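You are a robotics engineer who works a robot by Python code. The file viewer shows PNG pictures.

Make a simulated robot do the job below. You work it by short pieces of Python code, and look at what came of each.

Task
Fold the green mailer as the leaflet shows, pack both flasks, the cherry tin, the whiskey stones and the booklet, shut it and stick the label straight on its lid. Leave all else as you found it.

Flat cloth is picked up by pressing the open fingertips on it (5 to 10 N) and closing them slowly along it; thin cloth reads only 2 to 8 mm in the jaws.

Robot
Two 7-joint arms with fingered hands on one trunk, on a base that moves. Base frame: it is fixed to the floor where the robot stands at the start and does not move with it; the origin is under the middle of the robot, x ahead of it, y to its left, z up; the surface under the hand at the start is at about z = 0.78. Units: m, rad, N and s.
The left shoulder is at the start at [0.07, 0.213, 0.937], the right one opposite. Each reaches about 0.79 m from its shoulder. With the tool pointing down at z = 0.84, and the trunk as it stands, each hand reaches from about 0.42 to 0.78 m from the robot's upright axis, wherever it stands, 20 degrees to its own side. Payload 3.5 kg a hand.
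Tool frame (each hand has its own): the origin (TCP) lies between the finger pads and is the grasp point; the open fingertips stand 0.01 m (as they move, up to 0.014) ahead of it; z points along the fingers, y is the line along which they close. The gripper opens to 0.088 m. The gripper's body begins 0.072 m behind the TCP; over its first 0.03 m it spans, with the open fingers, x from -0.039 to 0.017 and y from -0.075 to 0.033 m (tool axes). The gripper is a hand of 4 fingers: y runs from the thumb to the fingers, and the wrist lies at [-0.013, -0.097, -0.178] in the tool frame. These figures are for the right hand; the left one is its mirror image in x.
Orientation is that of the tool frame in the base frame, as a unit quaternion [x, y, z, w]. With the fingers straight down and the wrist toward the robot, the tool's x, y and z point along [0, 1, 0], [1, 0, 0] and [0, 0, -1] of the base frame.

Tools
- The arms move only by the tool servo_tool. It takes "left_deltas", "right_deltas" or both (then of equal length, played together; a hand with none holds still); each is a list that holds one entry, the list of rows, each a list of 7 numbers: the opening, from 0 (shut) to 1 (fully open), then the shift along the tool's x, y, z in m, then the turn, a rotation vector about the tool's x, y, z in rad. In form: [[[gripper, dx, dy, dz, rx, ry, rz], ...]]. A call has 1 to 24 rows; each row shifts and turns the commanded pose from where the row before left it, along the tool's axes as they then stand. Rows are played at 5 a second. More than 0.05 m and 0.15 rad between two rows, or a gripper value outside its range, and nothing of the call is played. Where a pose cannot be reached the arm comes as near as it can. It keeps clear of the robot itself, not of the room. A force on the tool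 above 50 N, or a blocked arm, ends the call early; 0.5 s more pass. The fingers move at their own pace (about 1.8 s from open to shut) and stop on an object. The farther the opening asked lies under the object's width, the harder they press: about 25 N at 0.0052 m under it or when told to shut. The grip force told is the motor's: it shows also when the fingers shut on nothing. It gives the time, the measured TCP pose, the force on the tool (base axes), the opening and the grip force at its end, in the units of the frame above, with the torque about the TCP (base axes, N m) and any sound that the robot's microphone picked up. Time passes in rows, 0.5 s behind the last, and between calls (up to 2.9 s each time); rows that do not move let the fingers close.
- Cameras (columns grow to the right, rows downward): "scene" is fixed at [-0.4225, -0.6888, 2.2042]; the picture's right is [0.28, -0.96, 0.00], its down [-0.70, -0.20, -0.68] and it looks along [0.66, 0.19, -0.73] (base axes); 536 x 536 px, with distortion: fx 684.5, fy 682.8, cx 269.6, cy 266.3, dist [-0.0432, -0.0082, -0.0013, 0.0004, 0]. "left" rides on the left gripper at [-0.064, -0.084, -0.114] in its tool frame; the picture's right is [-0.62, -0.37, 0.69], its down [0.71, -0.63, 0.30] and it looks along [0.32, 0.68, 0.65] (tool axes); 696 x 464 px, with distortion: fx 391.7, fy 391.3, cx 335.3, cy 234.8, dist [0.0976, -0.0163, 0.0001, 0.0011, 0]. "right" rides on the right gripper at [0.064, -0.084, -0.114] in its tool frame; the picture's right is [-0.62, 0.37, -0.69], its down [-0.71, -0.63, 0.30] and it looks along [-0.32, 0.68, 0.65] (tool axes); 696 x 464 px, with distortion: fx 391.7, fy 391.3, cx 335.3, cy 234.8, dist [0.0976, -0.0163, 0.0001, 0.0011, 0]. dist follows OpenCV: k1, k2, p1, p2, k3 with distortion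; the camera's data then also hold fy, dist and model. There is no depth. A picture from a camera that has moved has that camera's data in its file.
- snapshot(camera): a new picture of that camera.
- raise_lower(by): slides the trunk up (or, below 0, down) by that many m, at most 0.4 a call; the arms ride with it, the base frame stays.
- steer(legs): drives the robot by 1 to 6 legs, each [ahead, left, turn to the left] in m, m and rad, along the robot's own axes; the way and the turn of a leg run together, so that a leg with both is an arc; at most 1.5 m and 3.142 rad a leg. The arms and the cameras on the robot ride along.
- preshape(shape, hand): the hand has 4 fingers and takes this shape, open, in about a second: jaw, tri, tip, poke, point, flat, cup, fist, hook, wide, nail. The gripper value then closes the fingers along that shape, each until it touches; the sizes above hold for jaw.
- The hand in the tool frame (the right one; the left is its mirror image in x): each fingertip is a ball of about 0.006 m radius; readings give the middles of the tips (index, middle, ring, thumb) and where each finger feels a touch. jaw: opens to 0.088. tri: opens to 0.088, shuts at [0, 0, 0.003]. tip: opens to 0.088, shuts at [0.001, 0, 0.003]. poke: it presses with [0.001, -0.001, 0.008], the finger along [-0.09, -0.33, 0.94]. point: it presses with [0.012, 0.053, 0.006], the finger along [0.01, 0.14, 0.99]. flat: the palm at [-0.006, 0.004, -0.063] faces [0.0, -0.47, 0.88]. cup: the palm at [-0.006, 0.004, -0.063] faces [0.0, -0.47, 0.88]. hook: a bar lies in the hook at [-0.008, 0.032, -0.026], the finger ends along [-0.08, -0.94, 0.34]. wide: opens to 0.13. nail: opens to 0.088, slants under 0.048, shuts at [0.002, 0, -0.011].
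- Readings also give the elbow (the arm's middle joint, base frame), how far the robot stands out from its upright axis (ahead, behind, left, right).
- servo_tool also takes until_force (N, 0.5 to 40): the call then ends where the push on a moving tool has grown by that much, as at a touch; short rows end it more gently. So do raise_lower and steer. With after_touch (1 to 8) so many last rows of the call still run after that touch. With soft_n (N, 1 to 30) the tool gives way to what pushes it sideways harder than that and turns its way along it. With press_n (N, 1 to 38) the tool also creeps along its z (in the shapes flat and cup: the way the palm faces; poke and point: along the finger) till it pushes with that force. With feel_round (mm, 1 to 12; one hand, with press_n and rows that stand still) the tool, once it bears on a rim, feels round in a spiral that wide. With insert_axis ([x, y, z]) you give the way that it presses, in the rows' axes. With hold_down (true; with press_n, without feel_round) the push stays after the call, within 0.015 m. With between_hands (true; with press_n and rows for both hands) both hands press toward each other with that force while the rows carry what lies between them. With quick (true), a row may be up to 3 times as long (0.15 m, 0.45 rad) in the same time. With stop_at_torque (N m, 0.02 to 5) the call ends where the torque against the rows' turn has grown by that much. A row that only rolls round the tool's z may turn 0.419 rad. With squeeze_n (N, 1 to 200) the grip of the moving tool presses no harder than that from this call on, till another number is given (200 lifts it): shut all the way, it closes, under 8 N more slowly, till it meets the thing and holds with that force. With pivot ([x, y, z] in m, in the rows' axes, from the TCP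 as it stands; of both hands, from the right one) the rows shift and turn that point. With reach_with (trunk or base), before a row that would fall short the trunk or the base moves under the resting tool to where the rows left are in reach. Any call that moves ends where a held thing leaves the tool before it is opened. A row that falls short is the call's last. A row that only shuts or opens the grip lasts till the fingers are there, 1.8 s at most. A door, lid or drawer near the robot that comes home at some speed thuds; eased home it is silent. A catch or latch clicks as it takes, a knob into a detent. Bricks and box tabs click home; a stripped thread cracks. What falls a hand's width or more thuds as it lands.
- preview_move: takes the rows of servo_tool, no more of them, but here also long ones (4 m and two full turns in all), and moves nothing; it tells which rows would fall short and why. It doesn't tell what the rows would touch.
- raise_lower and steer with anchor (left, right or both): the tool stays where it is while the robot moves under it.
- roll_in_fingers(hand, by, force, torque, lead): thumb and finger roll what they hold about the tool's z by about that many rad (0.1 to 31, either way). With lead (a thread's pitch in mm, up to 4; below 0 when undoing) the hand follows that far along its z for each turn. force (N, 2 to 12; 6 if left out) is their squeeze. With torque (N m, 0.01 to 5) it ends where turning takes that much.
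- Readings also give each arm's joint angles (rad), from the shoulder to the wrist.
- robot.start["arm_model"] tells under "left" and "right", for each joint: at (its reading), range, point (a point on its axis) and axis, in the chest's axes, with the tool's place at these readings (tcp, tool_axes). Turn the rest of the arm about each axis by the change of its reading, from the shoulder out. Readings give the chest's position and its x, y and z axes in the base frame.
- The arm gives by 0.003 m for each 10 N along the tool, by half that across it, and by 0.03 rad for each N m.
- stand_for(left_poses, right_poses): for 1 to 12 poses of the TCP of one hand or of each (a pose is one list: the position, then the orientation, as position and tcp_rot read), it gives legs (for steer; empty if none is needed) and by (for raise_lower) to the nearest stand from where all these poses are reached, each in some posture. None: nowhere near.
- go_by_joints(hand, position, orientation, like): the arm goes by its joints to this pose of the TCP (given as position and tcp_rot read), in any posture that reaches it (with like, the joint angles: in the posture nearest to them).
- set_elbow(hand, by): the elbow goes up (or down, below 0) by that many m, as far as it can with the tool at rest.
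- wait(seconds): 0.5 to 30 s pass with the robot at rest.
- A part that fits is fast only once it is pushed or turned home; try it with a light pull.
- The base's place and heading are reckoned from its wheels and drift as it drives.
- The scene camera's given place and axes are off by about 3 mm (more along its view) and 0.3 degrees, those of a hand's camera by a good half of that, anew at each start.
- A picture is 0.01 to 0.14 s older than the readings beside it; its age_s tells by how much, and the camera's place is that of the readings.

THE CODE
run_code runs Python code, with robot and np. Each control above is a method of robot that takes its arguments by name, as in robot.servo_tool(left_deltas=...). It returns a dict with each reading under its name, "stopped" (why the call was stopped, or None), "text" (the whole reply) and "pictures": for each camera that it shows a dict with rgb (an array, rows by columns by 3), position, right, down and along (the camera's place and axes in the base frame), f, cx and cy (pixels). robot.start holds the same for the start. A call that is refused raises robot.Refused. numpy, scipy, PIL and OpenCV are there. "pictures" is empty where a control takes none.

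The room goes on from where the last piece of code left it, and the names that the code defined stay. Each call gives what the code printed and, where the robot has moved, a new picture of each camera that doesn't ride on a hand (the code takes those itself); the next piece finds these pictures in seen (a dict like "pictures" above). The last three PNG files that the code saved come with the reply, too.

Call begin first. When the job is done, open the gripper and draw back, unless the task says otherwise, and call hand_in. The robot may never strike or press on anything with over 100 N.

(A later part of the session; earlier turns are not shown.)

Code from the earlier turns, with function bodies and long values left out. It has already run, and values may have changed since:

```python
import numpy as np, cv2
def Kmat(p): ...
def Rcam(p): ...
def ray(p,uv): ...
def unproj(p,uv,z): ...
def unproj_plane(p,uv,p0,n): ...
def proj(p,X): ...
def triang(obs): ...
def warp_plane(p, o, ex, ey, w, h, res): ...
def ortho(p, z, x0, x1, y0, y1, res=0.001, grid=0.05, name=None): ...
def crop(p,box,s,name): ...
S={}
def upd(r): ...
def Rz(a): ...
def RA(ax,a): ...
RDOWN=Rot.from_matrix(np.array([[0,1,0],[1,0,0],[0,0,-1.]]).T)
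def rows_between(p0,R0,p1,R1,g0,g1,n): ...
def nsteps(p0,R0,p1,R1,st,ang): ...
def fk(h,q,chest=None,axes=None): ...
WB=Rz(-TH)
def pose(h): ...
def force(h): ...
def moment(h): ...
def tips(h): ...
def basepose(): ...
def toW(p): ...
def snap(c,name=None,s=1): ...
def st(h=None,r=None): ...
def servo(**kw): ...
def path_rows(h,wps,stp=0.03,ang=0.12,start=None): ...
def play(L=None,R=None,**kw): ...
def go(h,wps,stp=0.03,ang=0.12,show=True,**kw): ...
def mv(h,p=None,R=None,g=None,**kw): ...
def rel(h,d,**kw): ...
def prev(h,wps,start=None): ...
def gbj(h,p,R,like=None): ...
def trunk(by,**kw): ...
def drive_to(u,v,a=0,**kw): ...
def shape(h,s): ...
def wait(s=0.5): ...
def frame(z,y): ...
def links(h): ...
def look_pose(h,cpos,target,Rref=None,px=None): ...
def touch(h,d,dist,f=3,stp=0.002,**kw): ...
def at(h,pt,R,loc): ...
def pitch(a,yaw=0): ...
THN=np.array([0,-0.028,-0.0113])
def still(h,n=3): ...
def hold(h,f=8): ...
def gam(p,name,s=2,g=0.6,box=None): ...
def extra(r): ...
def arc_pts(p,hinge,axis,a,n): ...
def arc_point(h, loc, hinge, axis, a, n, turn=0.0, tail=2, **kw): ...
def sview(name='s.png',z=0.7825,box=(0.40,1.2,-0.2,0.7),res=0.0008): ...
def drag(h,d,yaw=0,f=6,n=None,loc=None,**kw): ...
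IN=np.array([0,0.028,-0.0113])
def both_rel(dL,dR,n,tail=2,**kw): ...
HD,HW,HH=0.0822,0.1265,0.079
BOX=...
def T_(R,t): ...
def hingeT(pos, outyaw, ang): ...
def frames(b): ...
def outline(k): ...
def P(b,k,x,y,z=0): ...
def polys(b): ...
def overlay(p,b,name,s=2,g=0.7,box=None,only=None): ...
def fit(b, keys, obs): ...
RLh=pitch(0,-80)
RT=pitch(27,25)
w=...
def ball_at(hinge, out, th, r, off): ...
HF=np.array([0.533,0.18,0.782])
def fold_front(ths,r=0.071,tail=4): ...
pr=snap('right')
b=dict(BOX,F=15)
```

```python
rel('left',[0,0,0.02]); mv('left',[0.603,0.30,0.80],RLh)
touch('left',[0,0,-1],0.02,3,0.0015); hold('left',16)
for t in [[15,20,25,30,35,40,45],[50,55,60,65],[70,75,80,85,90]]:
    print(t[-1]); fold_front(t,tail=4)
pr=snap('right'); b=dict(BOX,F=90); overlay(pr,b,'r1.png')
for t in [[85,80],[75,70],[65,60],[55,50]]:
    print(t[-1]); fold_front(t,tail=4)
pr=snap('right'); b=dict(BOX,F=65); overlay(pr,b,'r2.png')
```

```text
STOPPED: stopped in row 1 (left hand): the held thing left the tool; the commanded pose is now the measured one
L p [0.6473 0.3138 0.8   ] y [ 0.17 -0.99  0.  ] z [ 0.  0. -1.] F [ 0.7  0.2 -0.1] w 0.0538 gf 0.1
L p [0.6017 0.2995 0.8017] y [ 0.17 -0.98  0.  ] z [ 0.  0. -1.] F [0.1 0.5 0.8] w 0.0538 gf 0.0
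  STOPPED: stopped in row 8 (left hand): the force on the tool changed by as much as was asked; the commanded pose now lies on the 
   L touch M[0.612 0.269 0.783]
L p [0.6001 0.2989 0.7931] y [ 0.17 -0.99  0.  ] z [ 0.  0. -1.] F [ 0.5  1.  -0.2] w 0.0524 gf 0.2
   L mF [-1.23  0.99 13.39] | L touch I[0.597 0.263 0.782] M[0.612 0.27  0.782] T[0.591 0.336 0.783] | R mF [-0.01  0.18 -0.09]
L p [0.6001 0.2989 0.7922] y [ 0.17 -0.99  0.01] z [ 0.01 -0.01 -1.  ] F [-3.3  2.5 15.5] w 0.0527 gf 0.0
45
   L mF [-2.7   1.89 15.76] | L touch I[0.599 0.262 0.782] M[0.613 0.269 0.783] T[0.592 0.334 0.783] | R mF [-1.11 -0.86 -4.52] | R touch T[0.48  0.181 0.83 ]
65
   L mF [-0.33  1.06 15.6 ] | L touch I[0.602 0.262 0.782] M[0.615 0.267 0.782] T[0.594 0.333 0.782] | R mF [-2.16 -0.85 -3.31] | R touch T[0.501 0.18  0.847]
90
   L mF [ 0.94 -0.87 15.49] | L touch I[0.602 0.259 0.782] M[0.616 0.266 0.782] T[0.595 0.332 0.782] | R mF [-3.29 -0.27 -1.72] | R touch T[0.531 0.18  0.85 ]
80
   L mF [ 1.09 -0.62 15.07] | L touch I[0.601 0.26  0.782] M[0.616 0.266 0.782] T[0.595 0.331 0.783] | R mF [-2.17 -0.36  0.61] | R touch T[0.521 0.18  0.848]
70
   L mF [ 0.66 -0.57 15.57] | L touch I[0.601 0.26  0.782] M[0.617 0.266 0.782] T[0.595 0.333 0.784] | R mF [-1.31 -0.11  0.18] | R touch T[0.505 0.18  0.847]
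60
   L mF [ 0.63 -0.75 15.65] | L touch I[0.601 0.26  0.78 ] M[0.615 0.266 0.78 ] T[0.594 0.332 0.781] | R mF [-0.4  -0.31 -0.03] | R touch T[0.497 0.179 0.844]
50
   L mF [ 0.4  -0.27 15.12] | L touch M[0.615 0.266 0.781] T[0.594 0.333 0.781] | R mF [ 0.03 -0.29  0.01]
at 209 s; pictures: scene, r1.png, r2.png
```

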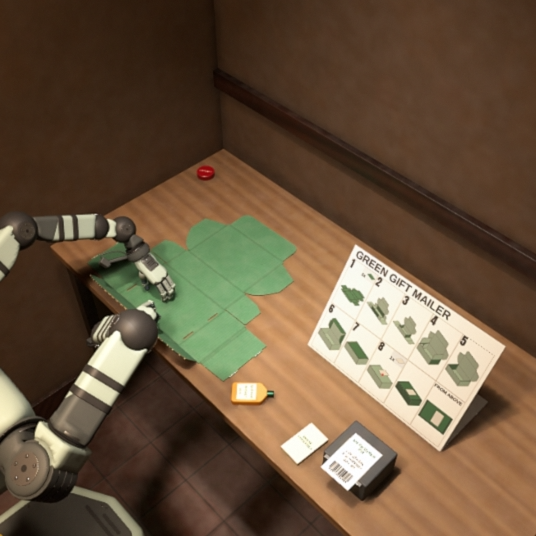

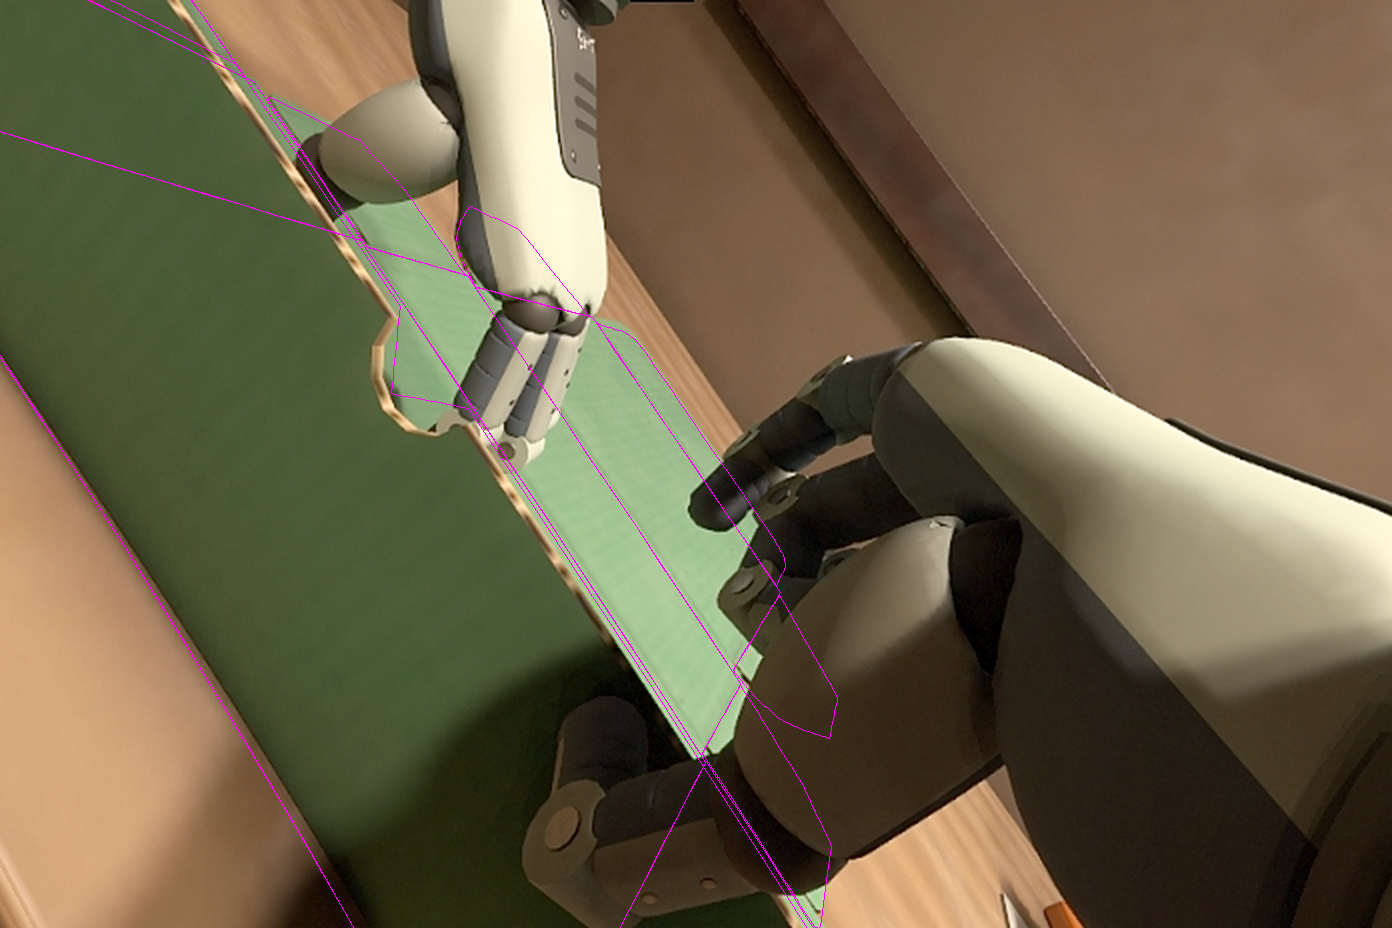

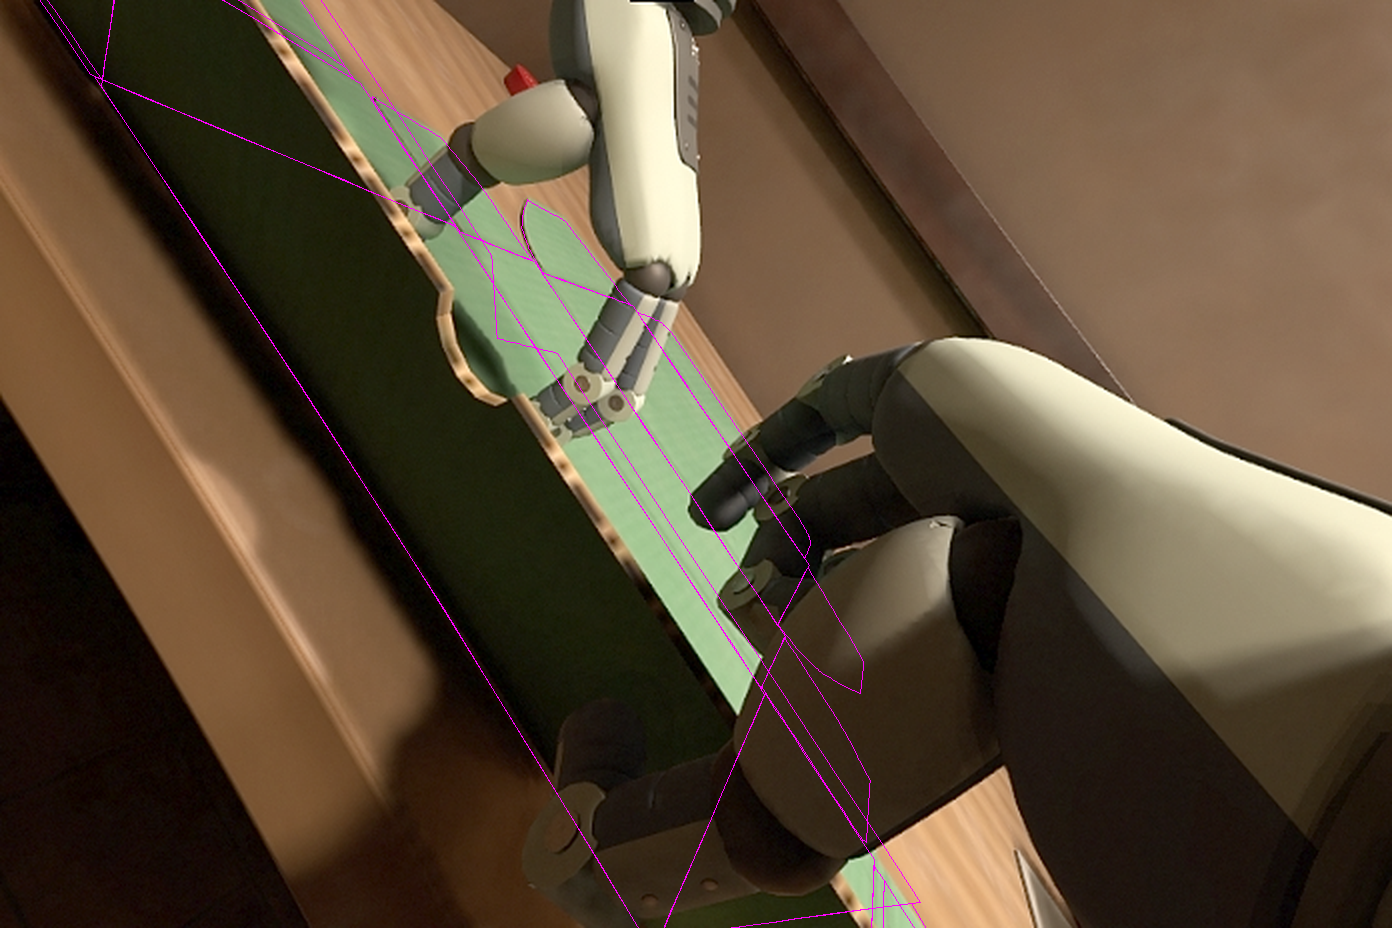

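```python
b=fit(dict(BOX,F=56,u=0.618),['F','v'],[(pr,'F',(HH,-0.011),(226,144)),(pr,'F',(HH,0.011),(260,198))])
def lift(h,dz=0.02,n=2):
    p,R=pose(h); 
    r=mv(h,p+[0,0,dz],show=False)
    if r['stopped'] and 'left the tool' in r['stopped']: r=mv(h,p+[0,0,dz],show=False)
    st(h)
lift('left'); mv('left',[0.655,0.30,0.80],RLh)
touch('left',[0,0,-1],0.02,3,0.0015); hold('left',16)
HF=np.array([0.536,0.18,0.782])
for t in [[55,62,69,76,83,90],[96,102,108],[114,120]]:
    print(t[-1]); fold_front(t,tail=4)
pr=snap('right'); b=dict(BOX,F=120,u=0.618); overlay(pr,b,'r1.png')
fold_front([112,104,96,88,80,72,68],tail=4)
pr2=snap('right'); b=dict(BOX,F=85,u=0.618); overlay(pr2,b,'r2.png')
```

```text
{'F': 55.1551, 'v': 0.2459} res [-0.2  1.2  0.1 -1.1]
L p [0.6016 0.3009 0.8035] y [ 0.17 -0.98  0.  ] z [ 0.  0. -1.] F [-0.1  0.2 -0.2] w 0.0556 gf 0.0
L p [0.6547 0.2979 0.7999] y [ 0.17 -0.98  0.  ] z [ 0.  0. -1.] F [-0.2  0.6  1. ] w 0.055 gf 0.0
  STOPPED: stopped in row 7 (left hand): the force on the tool changed by as much as was asked; the commanded pose now lies on the 
   L touch M[0.666 0.267 0.782]
L p [0.6541 0.2981 0.7919] y [ 0.17 -0.98  0.  ] z [ 0.  0. -1.] F [ 0.6 -0.5  1.5] w 0.0508 gf 0.1
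   L mF [-1.39 -0.06 13.16] | L touch I[0.654 0.262 0.783] M[0.668 0.269 0.783] T[0.645 0.334 0.782] | R mF [ 0.07  0.03 -0.06]
L p [0.6556 0.2982 0.7926] y [ 0.17 -0.99  0.  ] z [ 0.01  0.   -1.  ] F [-1.6 -0.8 17. ] w 0.0527 gf 0.0
90
   L mF [-0.25  0.32 15.63] | L touch I[0.654 0.262 0.783] M[0.669 0.266 0.784] T[0.647 0.334 0.784] | R mF [-3.39 -0.28 -1.38] | R touch T[0.536 0.181 0.847]
108
   L mF [ 1.59 -0.71 15.62] | L touch M[0.669 0.265 0.783] T[0.645 0.333 0.785] | R mF [-3.68  0.07 -1.11] | R touch T[0.556 0.179 0.848]
120
   L mF [ 1.87 -0.91 15.48] | L touch M[0.67  0.266 0.784] T[0.646 0.334 0.784] | R mF [-3.48 -0.17  1.33] | R touch T[0.573 0.179 0.842]
   L mF [ 0.92 -1.27 16.7 ] | L touch M[0.67  0.266 0.784] T[0.649 0.333 0.783] | R mF [-0.54  0.21 -0.05]
at 223 s; pictures: scene, r1.png, r2.png
```

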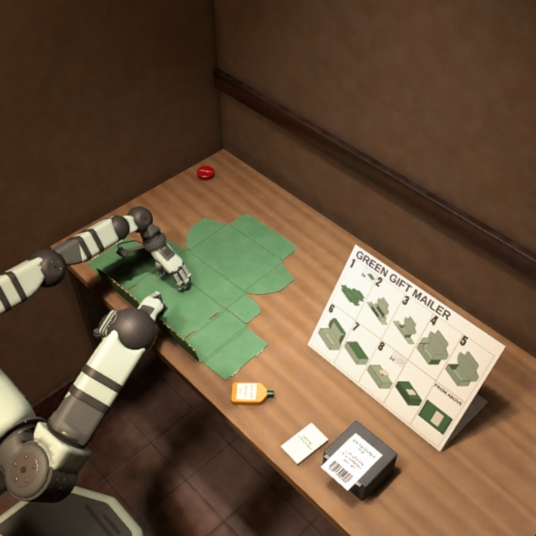

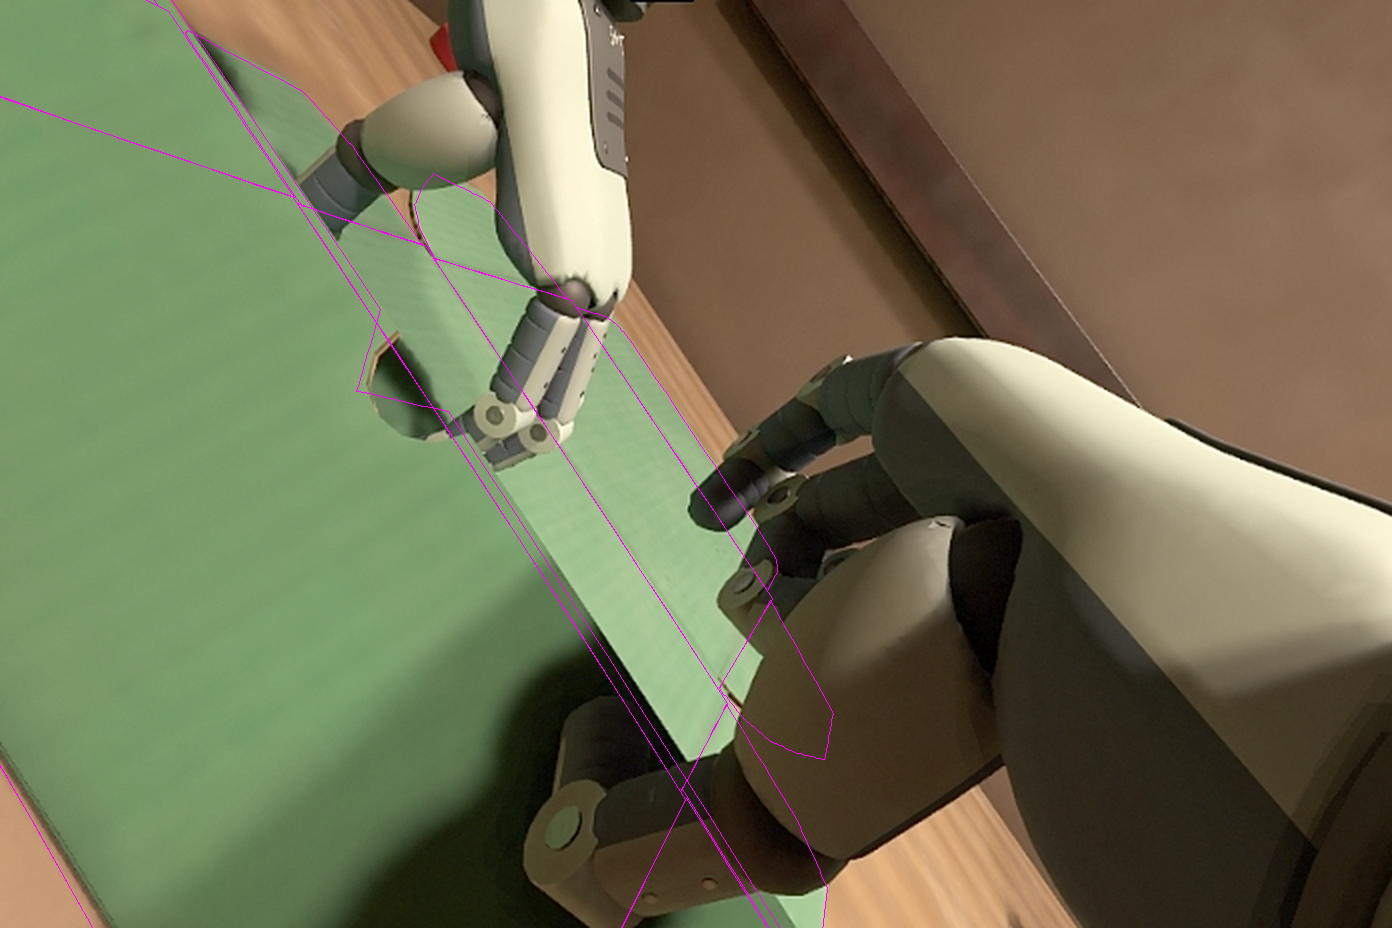

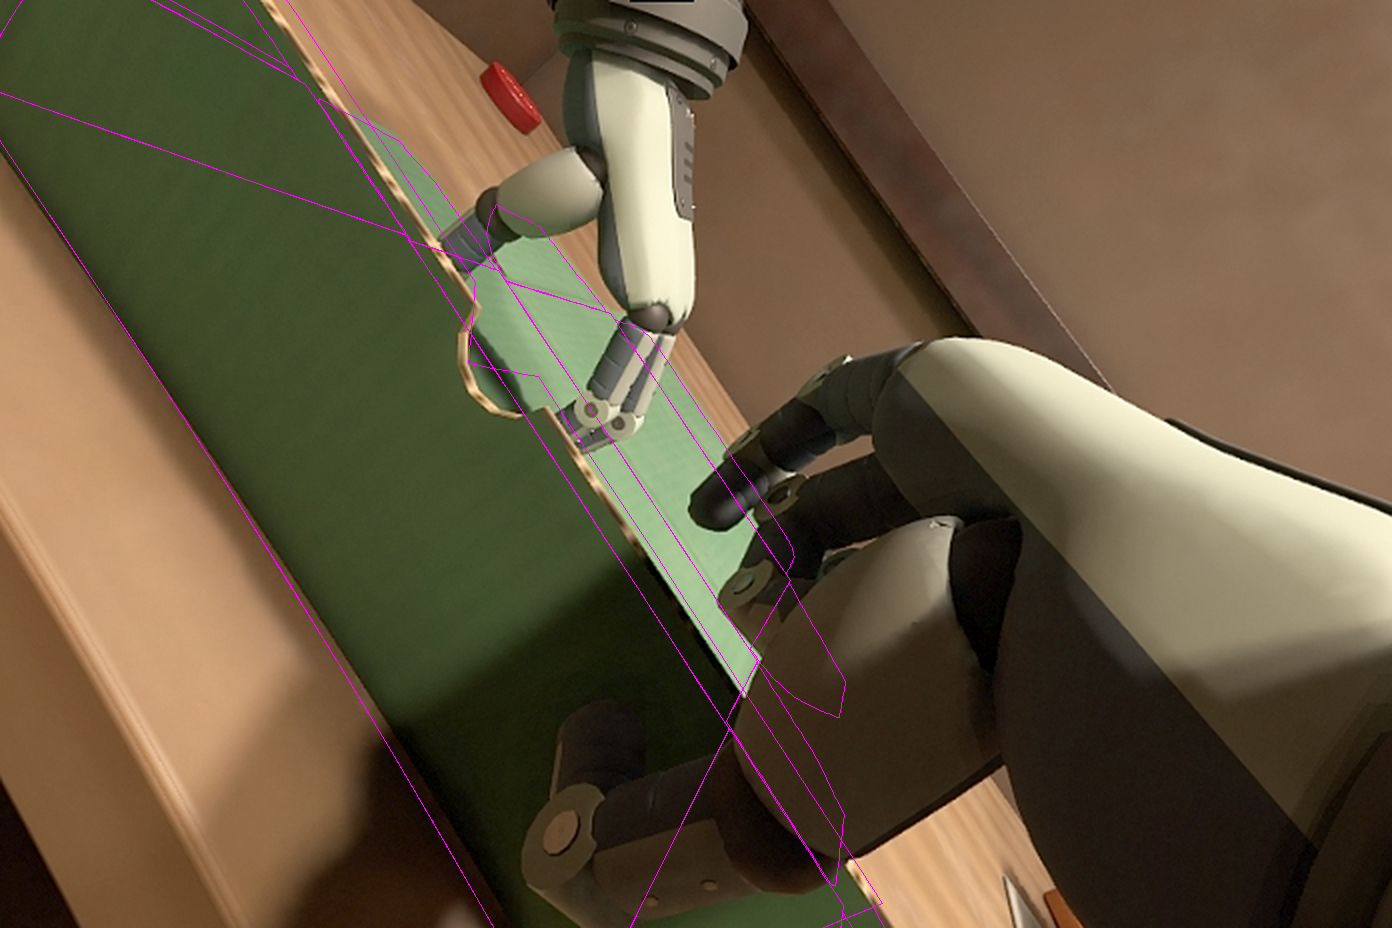

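```python
rel('right',[-0.01,0,0.07]); lift('left',0.12)
p,R=look_pose('right',[0.47,0.12,1.10],[0.63,0.18,0.78],Rref=pitch(0,20)); print(p,prev('right',[(p,R)]))
mv('right',p,R); wait(0.5)
pr=snap('right'); b=dict(BOX,F=86,u=0.620,v=0.245,yaw=1); overlay(pr,b,'r1.png')
s=snap('scene'); overlay(s,b,'s.png',s=5,box=(70,190,320,400))
```

```text
L touch M[0.668 0.267 0.784] T[0.648 0.332 0.784]
R p [0.5232 0.1929 0.9187] y [0.81 0.38 0.45] z [ 0.41  0.19 -0.89] F [-0.   0.7 -0.2] w 0.045 gf 0.1
L p [0.6558 0.3011 0.9029] y [ 0.17 -0.99  0.  ] z [-0. -0. -1.] F [-0.1 -0.3 -0.5] w 0.0514 gf 0.0
[0.5319 0.0748 0.9648] every row is in reach
right fingertips at the last pose, as now bent (base frame): [[0.523, -0.212, 0.966], [0.502, -0.217, 1.004], [0.499, -0.229, 1.011], [0.47, -0.202, 0.985]]
R p [0.5292 0.0728 0.9643] y [ 0.89  0.33 -0.33] z [-0.31 -0.11 -0.94] F [ 0.1 -0.2 -0.3] w 0.045 gf 0.1
   L mF [ 0.1   0.07 -0.09] | R mF [ 0.39  0.19 -0.24]
at 229 s; pictures: scene, r1.png, s.png
```

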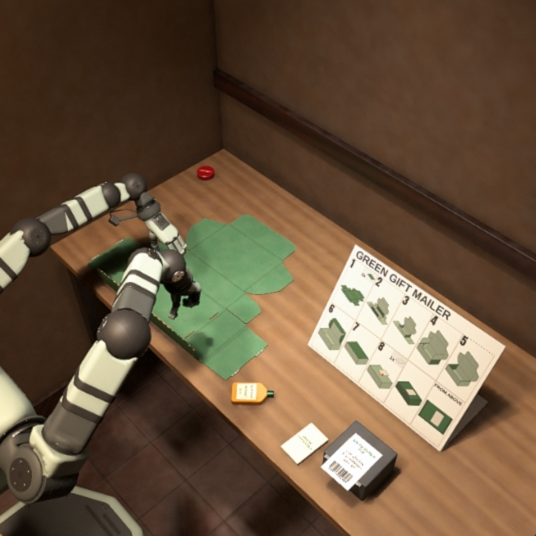

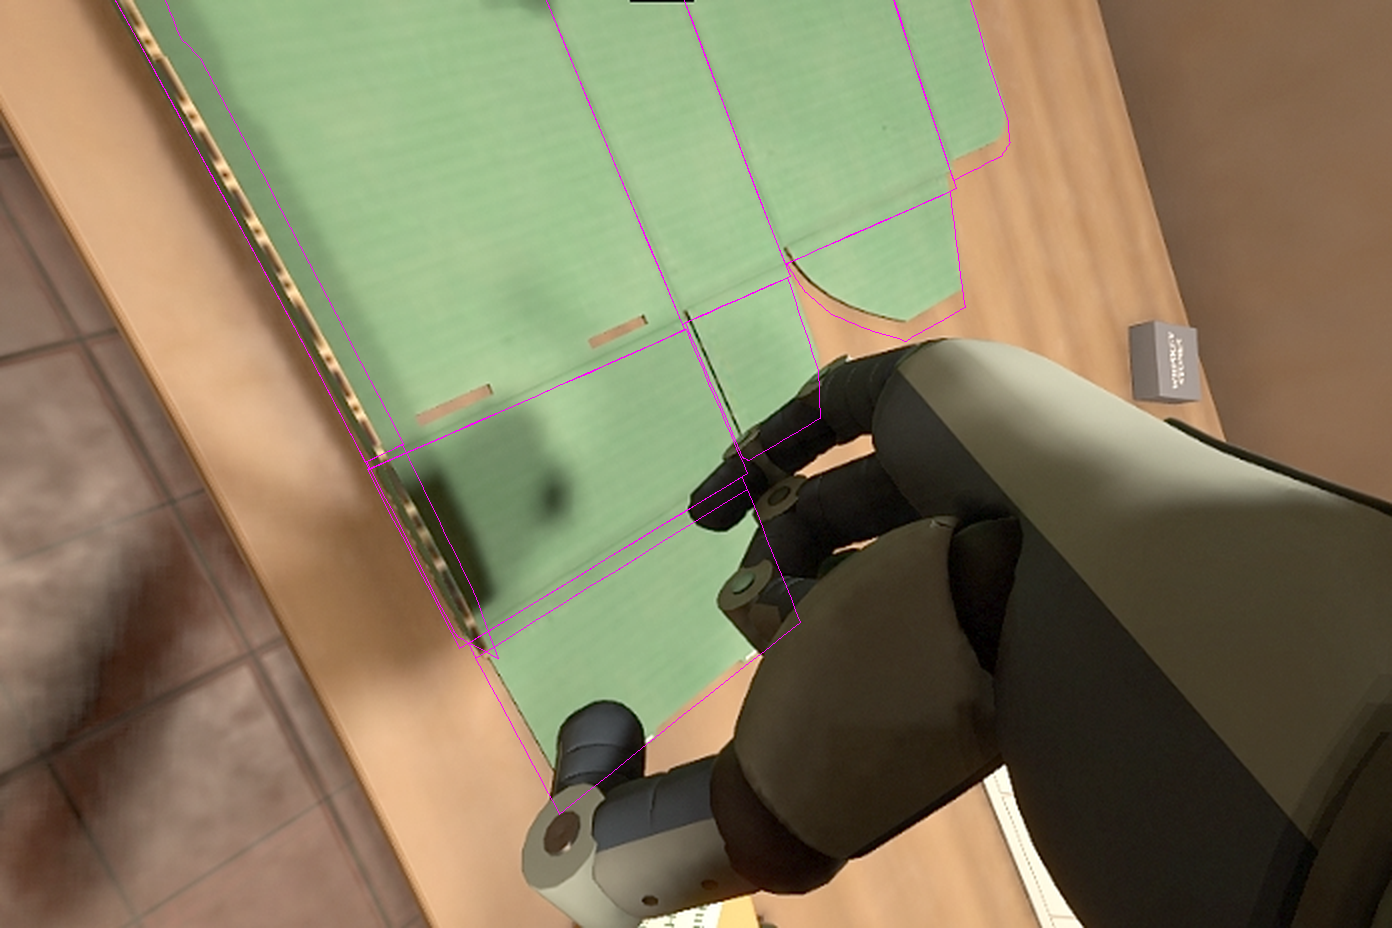

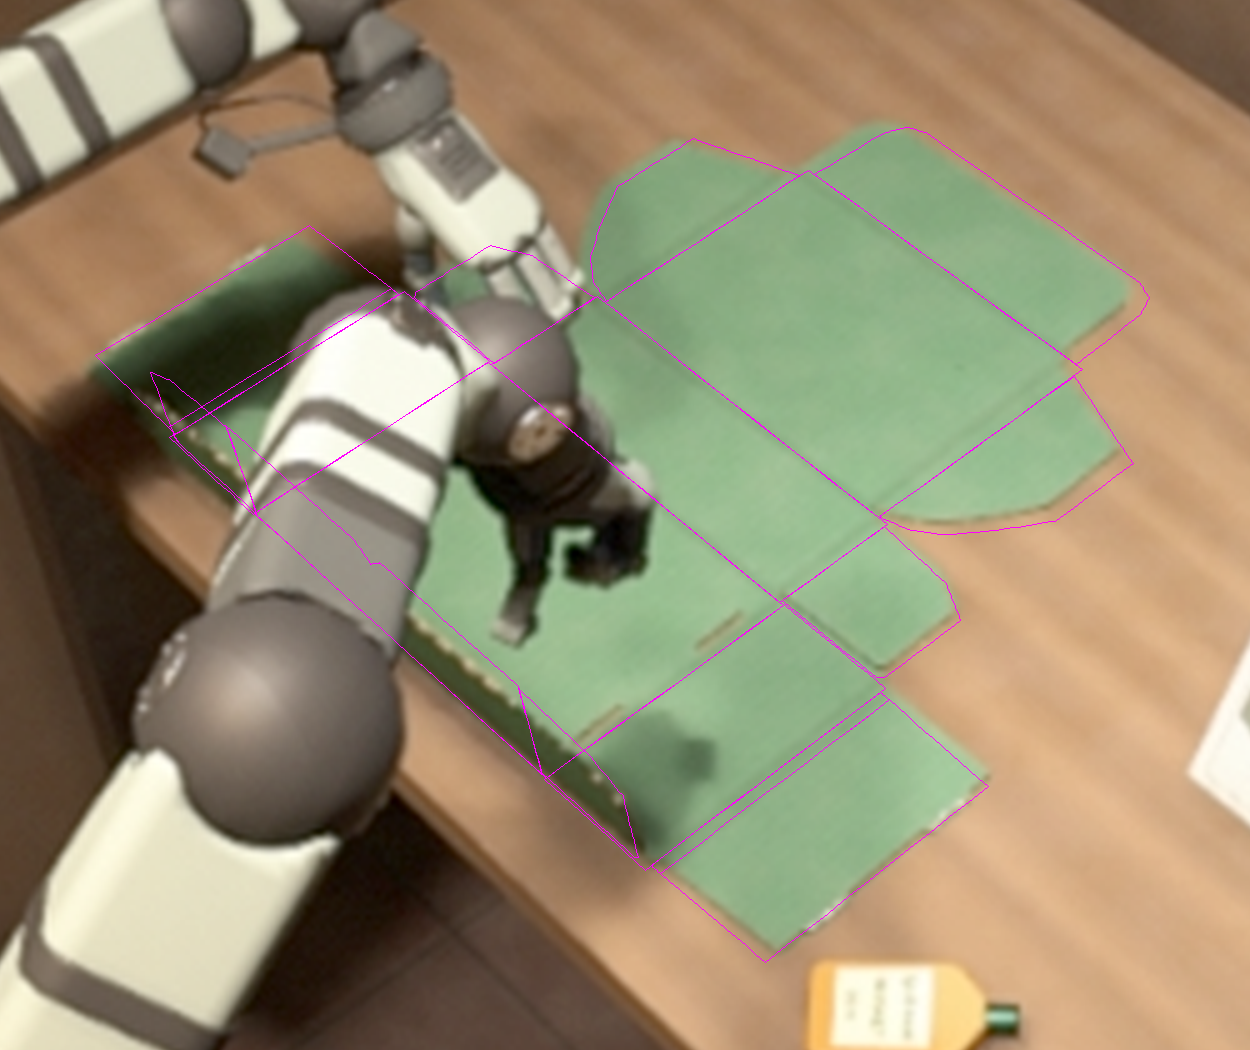

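```python
def h2(x,y,s=2): return (x/s-0.5+0.5/s,y/s-0.5+0.5/s)
obs=[(pr,'B',(0,-0.1235),h2(687,312)),(pr,'LID',(0.001,-0.1165),h2(786,249)),(pr,'fR',(0.070,0.068),h2(907,321)),(pr,'F',(HH,0.011),h2(162,58)),(pr,'F',(HH,0.1235),h2(382,455)),(pr,'base',(0.060,-0.117),h2(644,315)),(pr,'base',(-0.027,-0.117),h2(490,384))]
BOX=fit(b,['u','v','yaw','F'],obs)
overlay(pr,BOX,'r1.png')
b=fit(dict(BOX),['F'],[(pr2,'F',(HH,-0.011),h2(479,307)),(pr2,'F',(HH,0.011),h2(547,408))])
overlay(pr2,b,'r2.png',s=1.5)
wait(10); pr3=snap('right'); overlay(pr3,BOX,'r3.png',s=4,box=(0,0,300,360))
```

```text
{'u': 0.6213, 'v': 0.2481, 'yaw': 2.4164, 'F': 78.3793} res [-1.3 -0.5  0.2 -0.4 -0.2  1.3 -0.1  2.1 -0.3 -2.3  0.6 -0.4  0.1  0.1]
{'F': 80.3482} res [ 0.3  0.5 -0.8 -1.8]
   L mF [-0.03  0.04 -0.05] | R mF [-0.02 -0.   -0.02]
at 239 s; pictures: scene, r1.png, r2.png, r3.png
```

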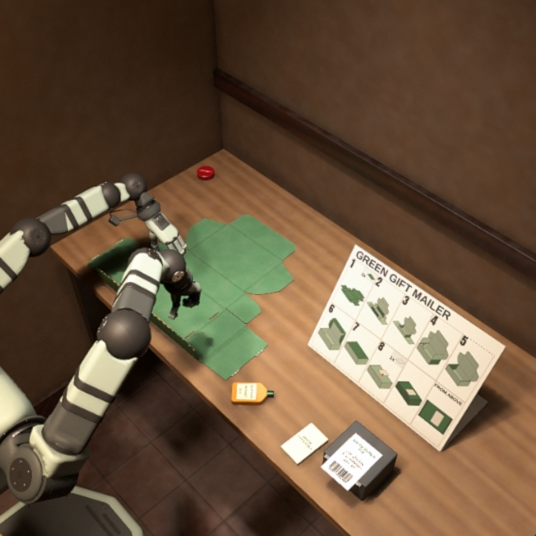

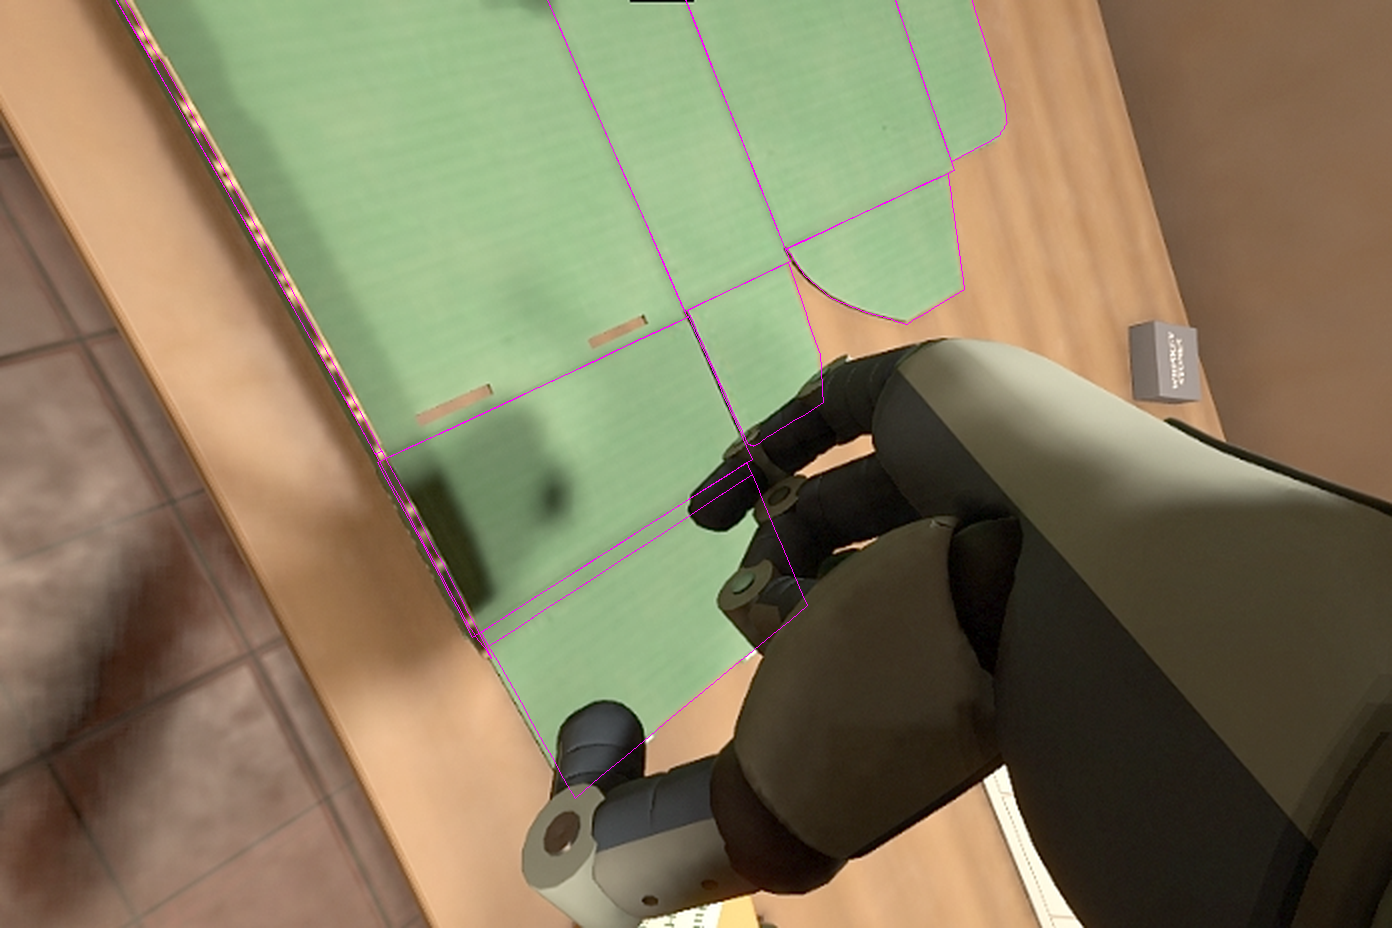

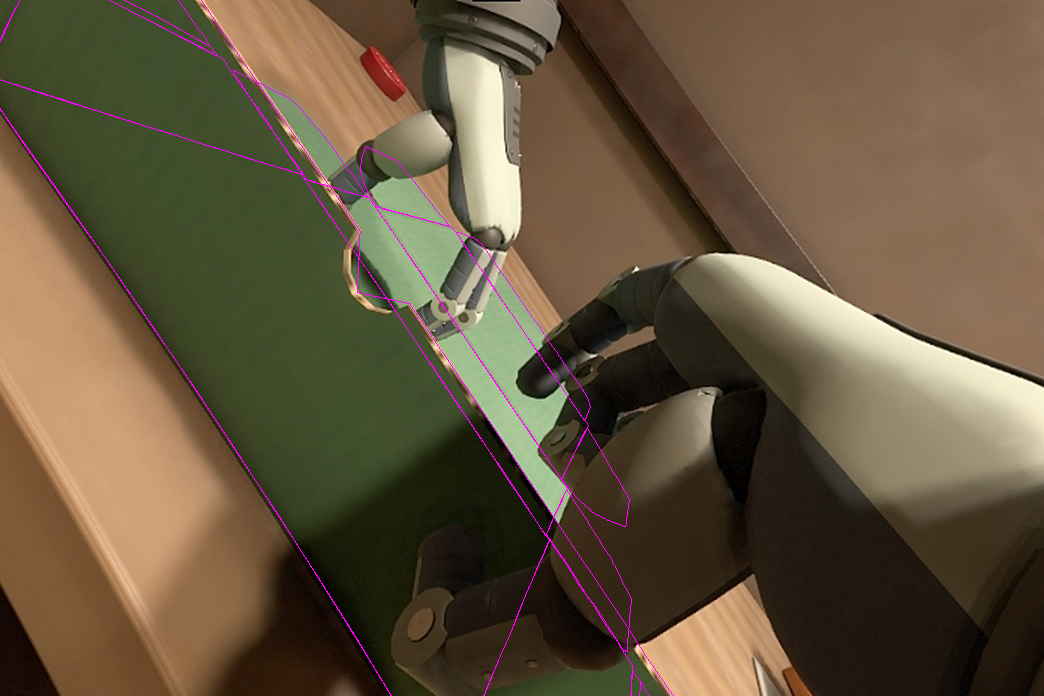

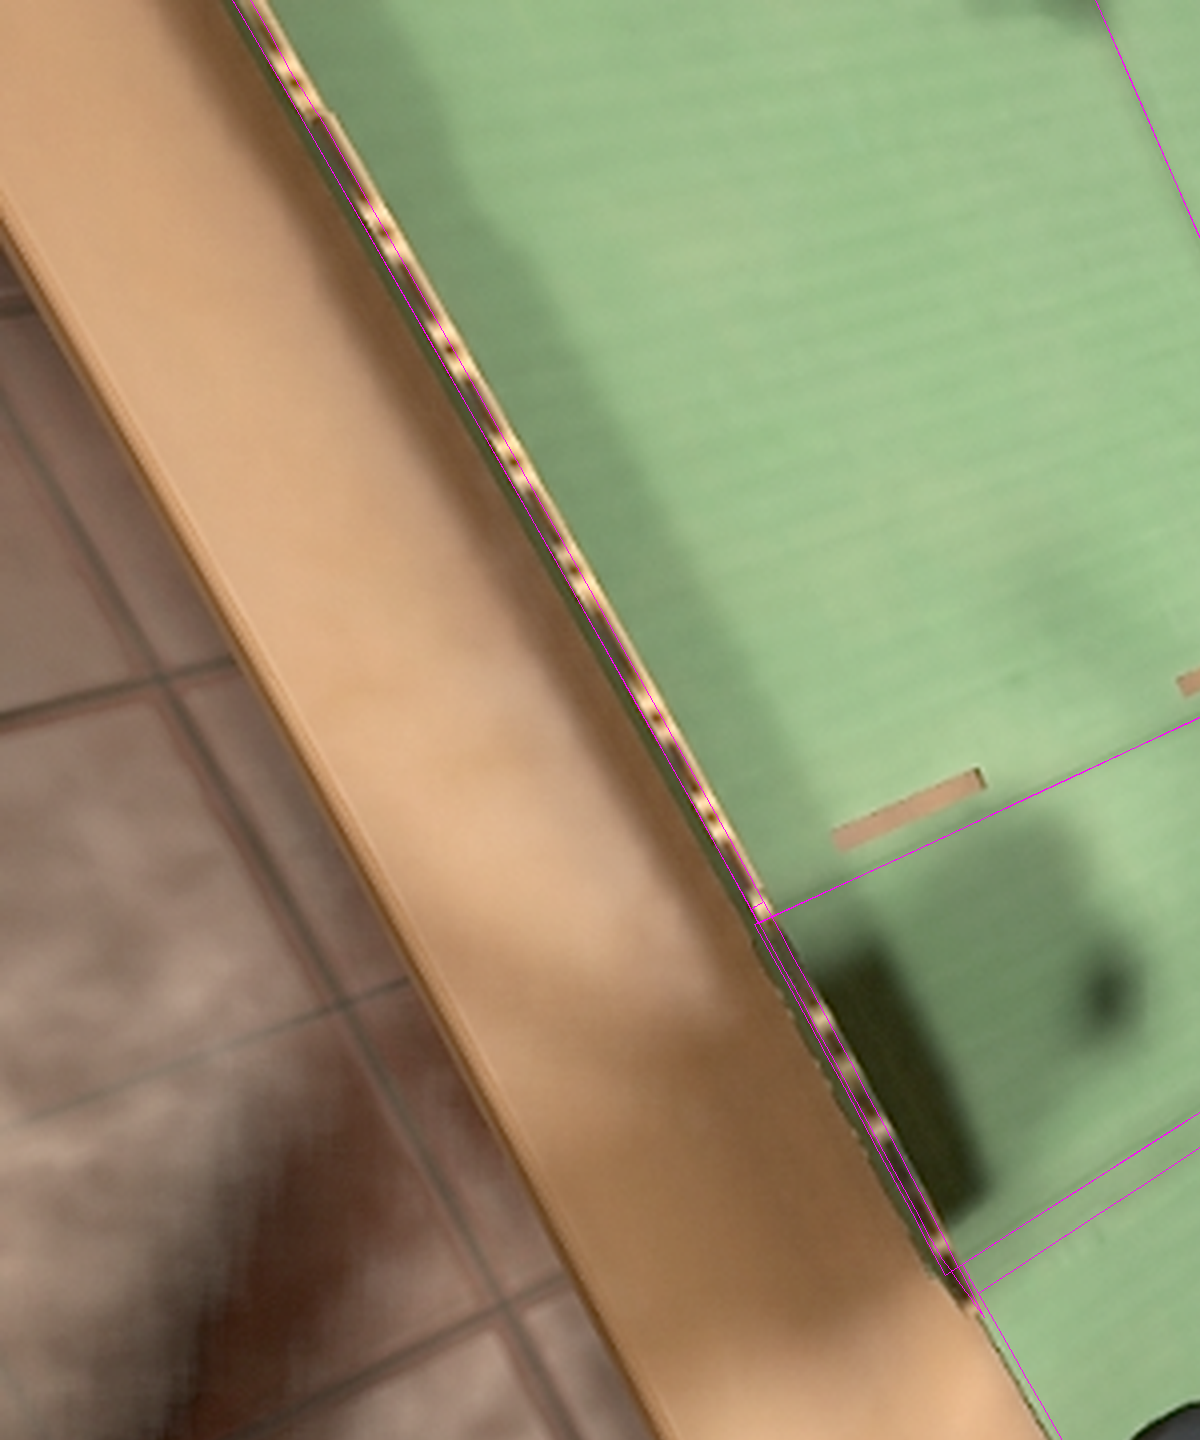

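```python
play(L=path_rows('left',[([0.56,0.33,0.95],pitch(0,0),1.0)]),R=path_rows('right',[([0.60,-0.02,0.95],pitch(10,40))])); st()
drive_to(0.12,0.10,0); print(S['stands out'])
def ori(a=0,yaw=0,roll=0):
    # roll>0: the wrist leans to the left of the hand's heading
    return Rz(yaw)*RA([-1,0,0],roll)*RA([0,-1,0],a)*RDOWN
RP=ori(0,2.4,22); gp=P(BOX,'F',0.058,0.045); print(gp,RP.apply([0.013,-0.097,-0.178]))
print(prev('left',[(gp+[0,0,0.06],RP),(gp,RP),(gp+[0,0,0.05],RP)]))
RT=ori(27,62,0); e=P(BOX,'fR',0.062,0.085); print(e)
w=[(at('right',e+[-0.012,-0.025,0.06],RT,THN),RT),(at('right',e+[-0.012,-0.025,0.01],RT,THN),RT),(at('right',e+[0,0,0.01],RT,THN),RT)]
print(prev('right',w)); print(w[1][0]+RT.apply([-0.013,-0.097,-0.178]))
```

```text
L p [0.5584 0.3236 0.9506] y [1. 0. 0.] z [ 0. -0. -1.] F [ 0.4 -0.2  0.8] w 0.0822 gf 0.2
R p [ 0.5989 -0.0194  0.9528] y [0.75 0.63 0.18] z [ 0.14  0.11 -0.98] F [-0.1 -0.1  0.4] w 0.045 gf 0.1
base [0.1245 0.0984 0.3051]
[0.641, 0.265, 0.407, 0.437]
[0.5294 0.1992 0.8388] [-0.1002  0.0746  0.1602]
every row is in reach
left fingertips at the last pose, as now bent (base frame): [[0.598, -0.123, 0.888], [0.606, -0.113, 0.881], [0.614, -0.101, 0.88], [0.514, -0.072, 0.888]]
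[0.8748 0.0802 0.782 ]
right hand would fall short: row 1, 2, 3 (row 1: the arm is stretched; short by 0.033 m and 0.07 rad; no clear posture reaches the last pose from here; it does with the base 0.1 m ahead and 0.0 to the left and the trunk moved by -0.15; with reach_with the robot looks for a place from which the rows are in reach)
right fingertips at the last pose, as now bent (base frame): [[0.837, -0.348, 0.817], [0.806, -0.376, 0.829], [0.809, -0.39, 0.833], [0.794, -0.375, 0.791]]
[ 0.8099 -0.072   0.9092]
at 244 s; pictures: scene
```

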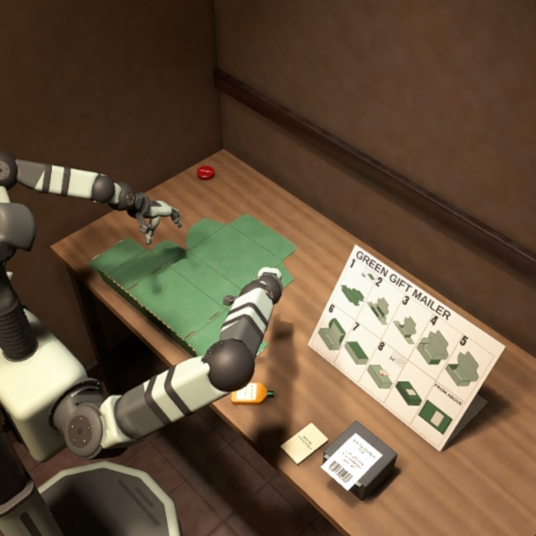

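```python
def pv(h,wps,off=(0,0,0)):
    t=prev(h,[(np.array(p)-np.array(off),R) for p,R in wps]); return t.split('\n')[0][:230]
RT=ori(27,40,0)
w=[(at('right',e+[-0.012,-0.025,0.06],RT,THN),RT),(at('right',e+[-0.012,-0.025,0.01],RT,THN),RT),(at('right',e+[0,0,0.01],RT,THN),RT)]
print(w[1][0]+RT.apply([-0.013,-0.097,-0.178]))
RI=ori(-8,0,0); e2=P(BOX,'fR',0.03,0.14)+[0,0,0.05]
for off in [(0,0,-0.08),(0.04,0,-0.08),(0.08,0,-0.05),(0.11,0,-0.05)]:
    print(off); print(' L',pv('left',[(gp+[0,0,0.06],RP),(gp,RP),(gp+[0,0,0.05],RP)],off)); print(' R',pv('right',w,off)); print(' R2',pv('right',[(at('right',e2,RI,IN),RI)],off))
```

```text
[ 0.7661 -0.043   0.9092]
(0, 0, -0.08)
 L every row is in reach
 R right hand would fall short: row 3 (row 3: the arm is stretched; short by 0.007 m and 0.0 rad; the last pose is in reach with the trunk moved by -0.05 m; with reach_with the robot looks for a place from which the rows are in reach
 R2 right hand would fall short: row 1 (row 1: the arm is stretched; short by 0.065 m and 0.209 rad; no clear posture reaches the last pose from here; it does with the base 0.2 m ahead and 0.0 to the left; with reach_with the robot lo
(0.04, 0, -0.08)
 L left hand would fall short: row 1, 2, 3 (row 1: joint 4 at its end (1 is at the shoulder); short by 0.03 m and 0.052 rad; the last pose is in reach with the trunk moved by -0.1 m; with reach_with the robot looks for a place from w
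 R every row is in reach
 R2 right hand would fall short: row 1 (row 1: the arm is stretched; short by 0.033 m and 0.122 rad; no clear posture reaches the last pose from here; it does with the base 0.1 m ahead and 0.0 to the left; with reach_with the robot lo
(0.08, 0, -0.05)
 L left hand would fall short: row 1, 2, 3 (row 1: joint 4 at its end (1 is at the shoulder); short by 0.082 m and 0.122 rad; the last pose is in reach with the trunk moved by -0.15 m; with reach_with the robot looks for a place from
 R every row is in reach
 R2 every row is in reach
(0.11, 0, -0.05)
 L left hand would fall short: row 1, 2, 3 (row 1: joint 4 at its end (1 is at the shoulder); short by 0.112 m and 0.14 rad; the last pose is in reach with the trunk moved by -0.2 m; with reach_with the robot looks for a place from w
 R every row is in reach
 R2 every row is in reach
at 244 s; pictures: scene
```

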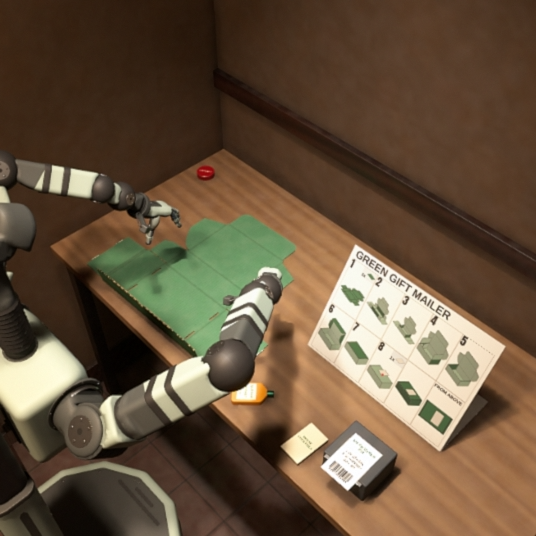

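```python
play(L=path_rows('left',[([0.56,0.25,1.02],pitch(0,0))]),R=path_rows('right',[([0.64,-0.04,1.02],pitch(20,30))]))
trunk(-0.07); drive_to(0.12,0.08,12); st()
def elb():
    print('elbows',np.round(WB.apply(S['left_elbow']),3),np.round(WB.apply(S['right_elbow']),3))
elb()
print(' L',pv('left',[(gp+[0,0,0.06],RP),(gp,RP),(gp+[0,0,0.05],RP)])); print(' R',pv('right',w)); print(' R2',pv('right',[(at('right',e2,RI,IN),RI)]))
mv('left',gp+[0,0,0.055],RP,g=0.5); elb()
mv('right',w[0][0],RT); elb()
pl=snap('left'); overlay(pl,BOX,'l1.png'); pr=snap('right'); overlay(pr,BOX,'r1.png')
```

```text
chest [0.1582, 0.0234, 0.9939]
base [ 0.118   0.0814 11.5924]
L p [0.5156 0.3202 0.9508] y [0.98 0.2  0.  ] z [ 0.  0. -1.] F [ 0.1 -0.2  1.1] w 0.0822 gf 0.0
R p [0.6519 0.0472 0.9495] y [0.7  0.62 0.34] z [ 0.25  0.23 -0.94] F [-0.8  0.5 -0.3] w 0.045 gf 0.1
elbows [0.205 0.446 1.248] [ 0.387 -0.292  1.167]
 L every row is in reach
 R every row is in reach
 R2 right hand would fall short: row 1 (row 1: the arm is stretched; short by 0.035 m and 0.105 rad; no clear posture reaches the last pose from here; it does with the base 0.1 m ahead and 0.0 to the left; with reach_with the robot lo
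L p [0.5305 0.1986 0.8938] y [ 1.    0.04 -0.  ] z [ 0.01 -0.37 -0.93] F [ 0.5 -0.6  0.5] w 0.0426 gf 0.0
elbows [0.28  0.465 1.201] [ 0.387 -0.292  1.167]
R p [0.8874 0.0753 0.8452] y [0.68 0.57 0.45] z [ 0.35  0.29 -0.89] F [ 0.  -0.7 -0.3] w 0.045 gf 0.0
elbows [0.28  0.465 1.202] [ 0.512 -0.168  1.059]
at 253 s; pictures: scene, l1.png, r1.png
```

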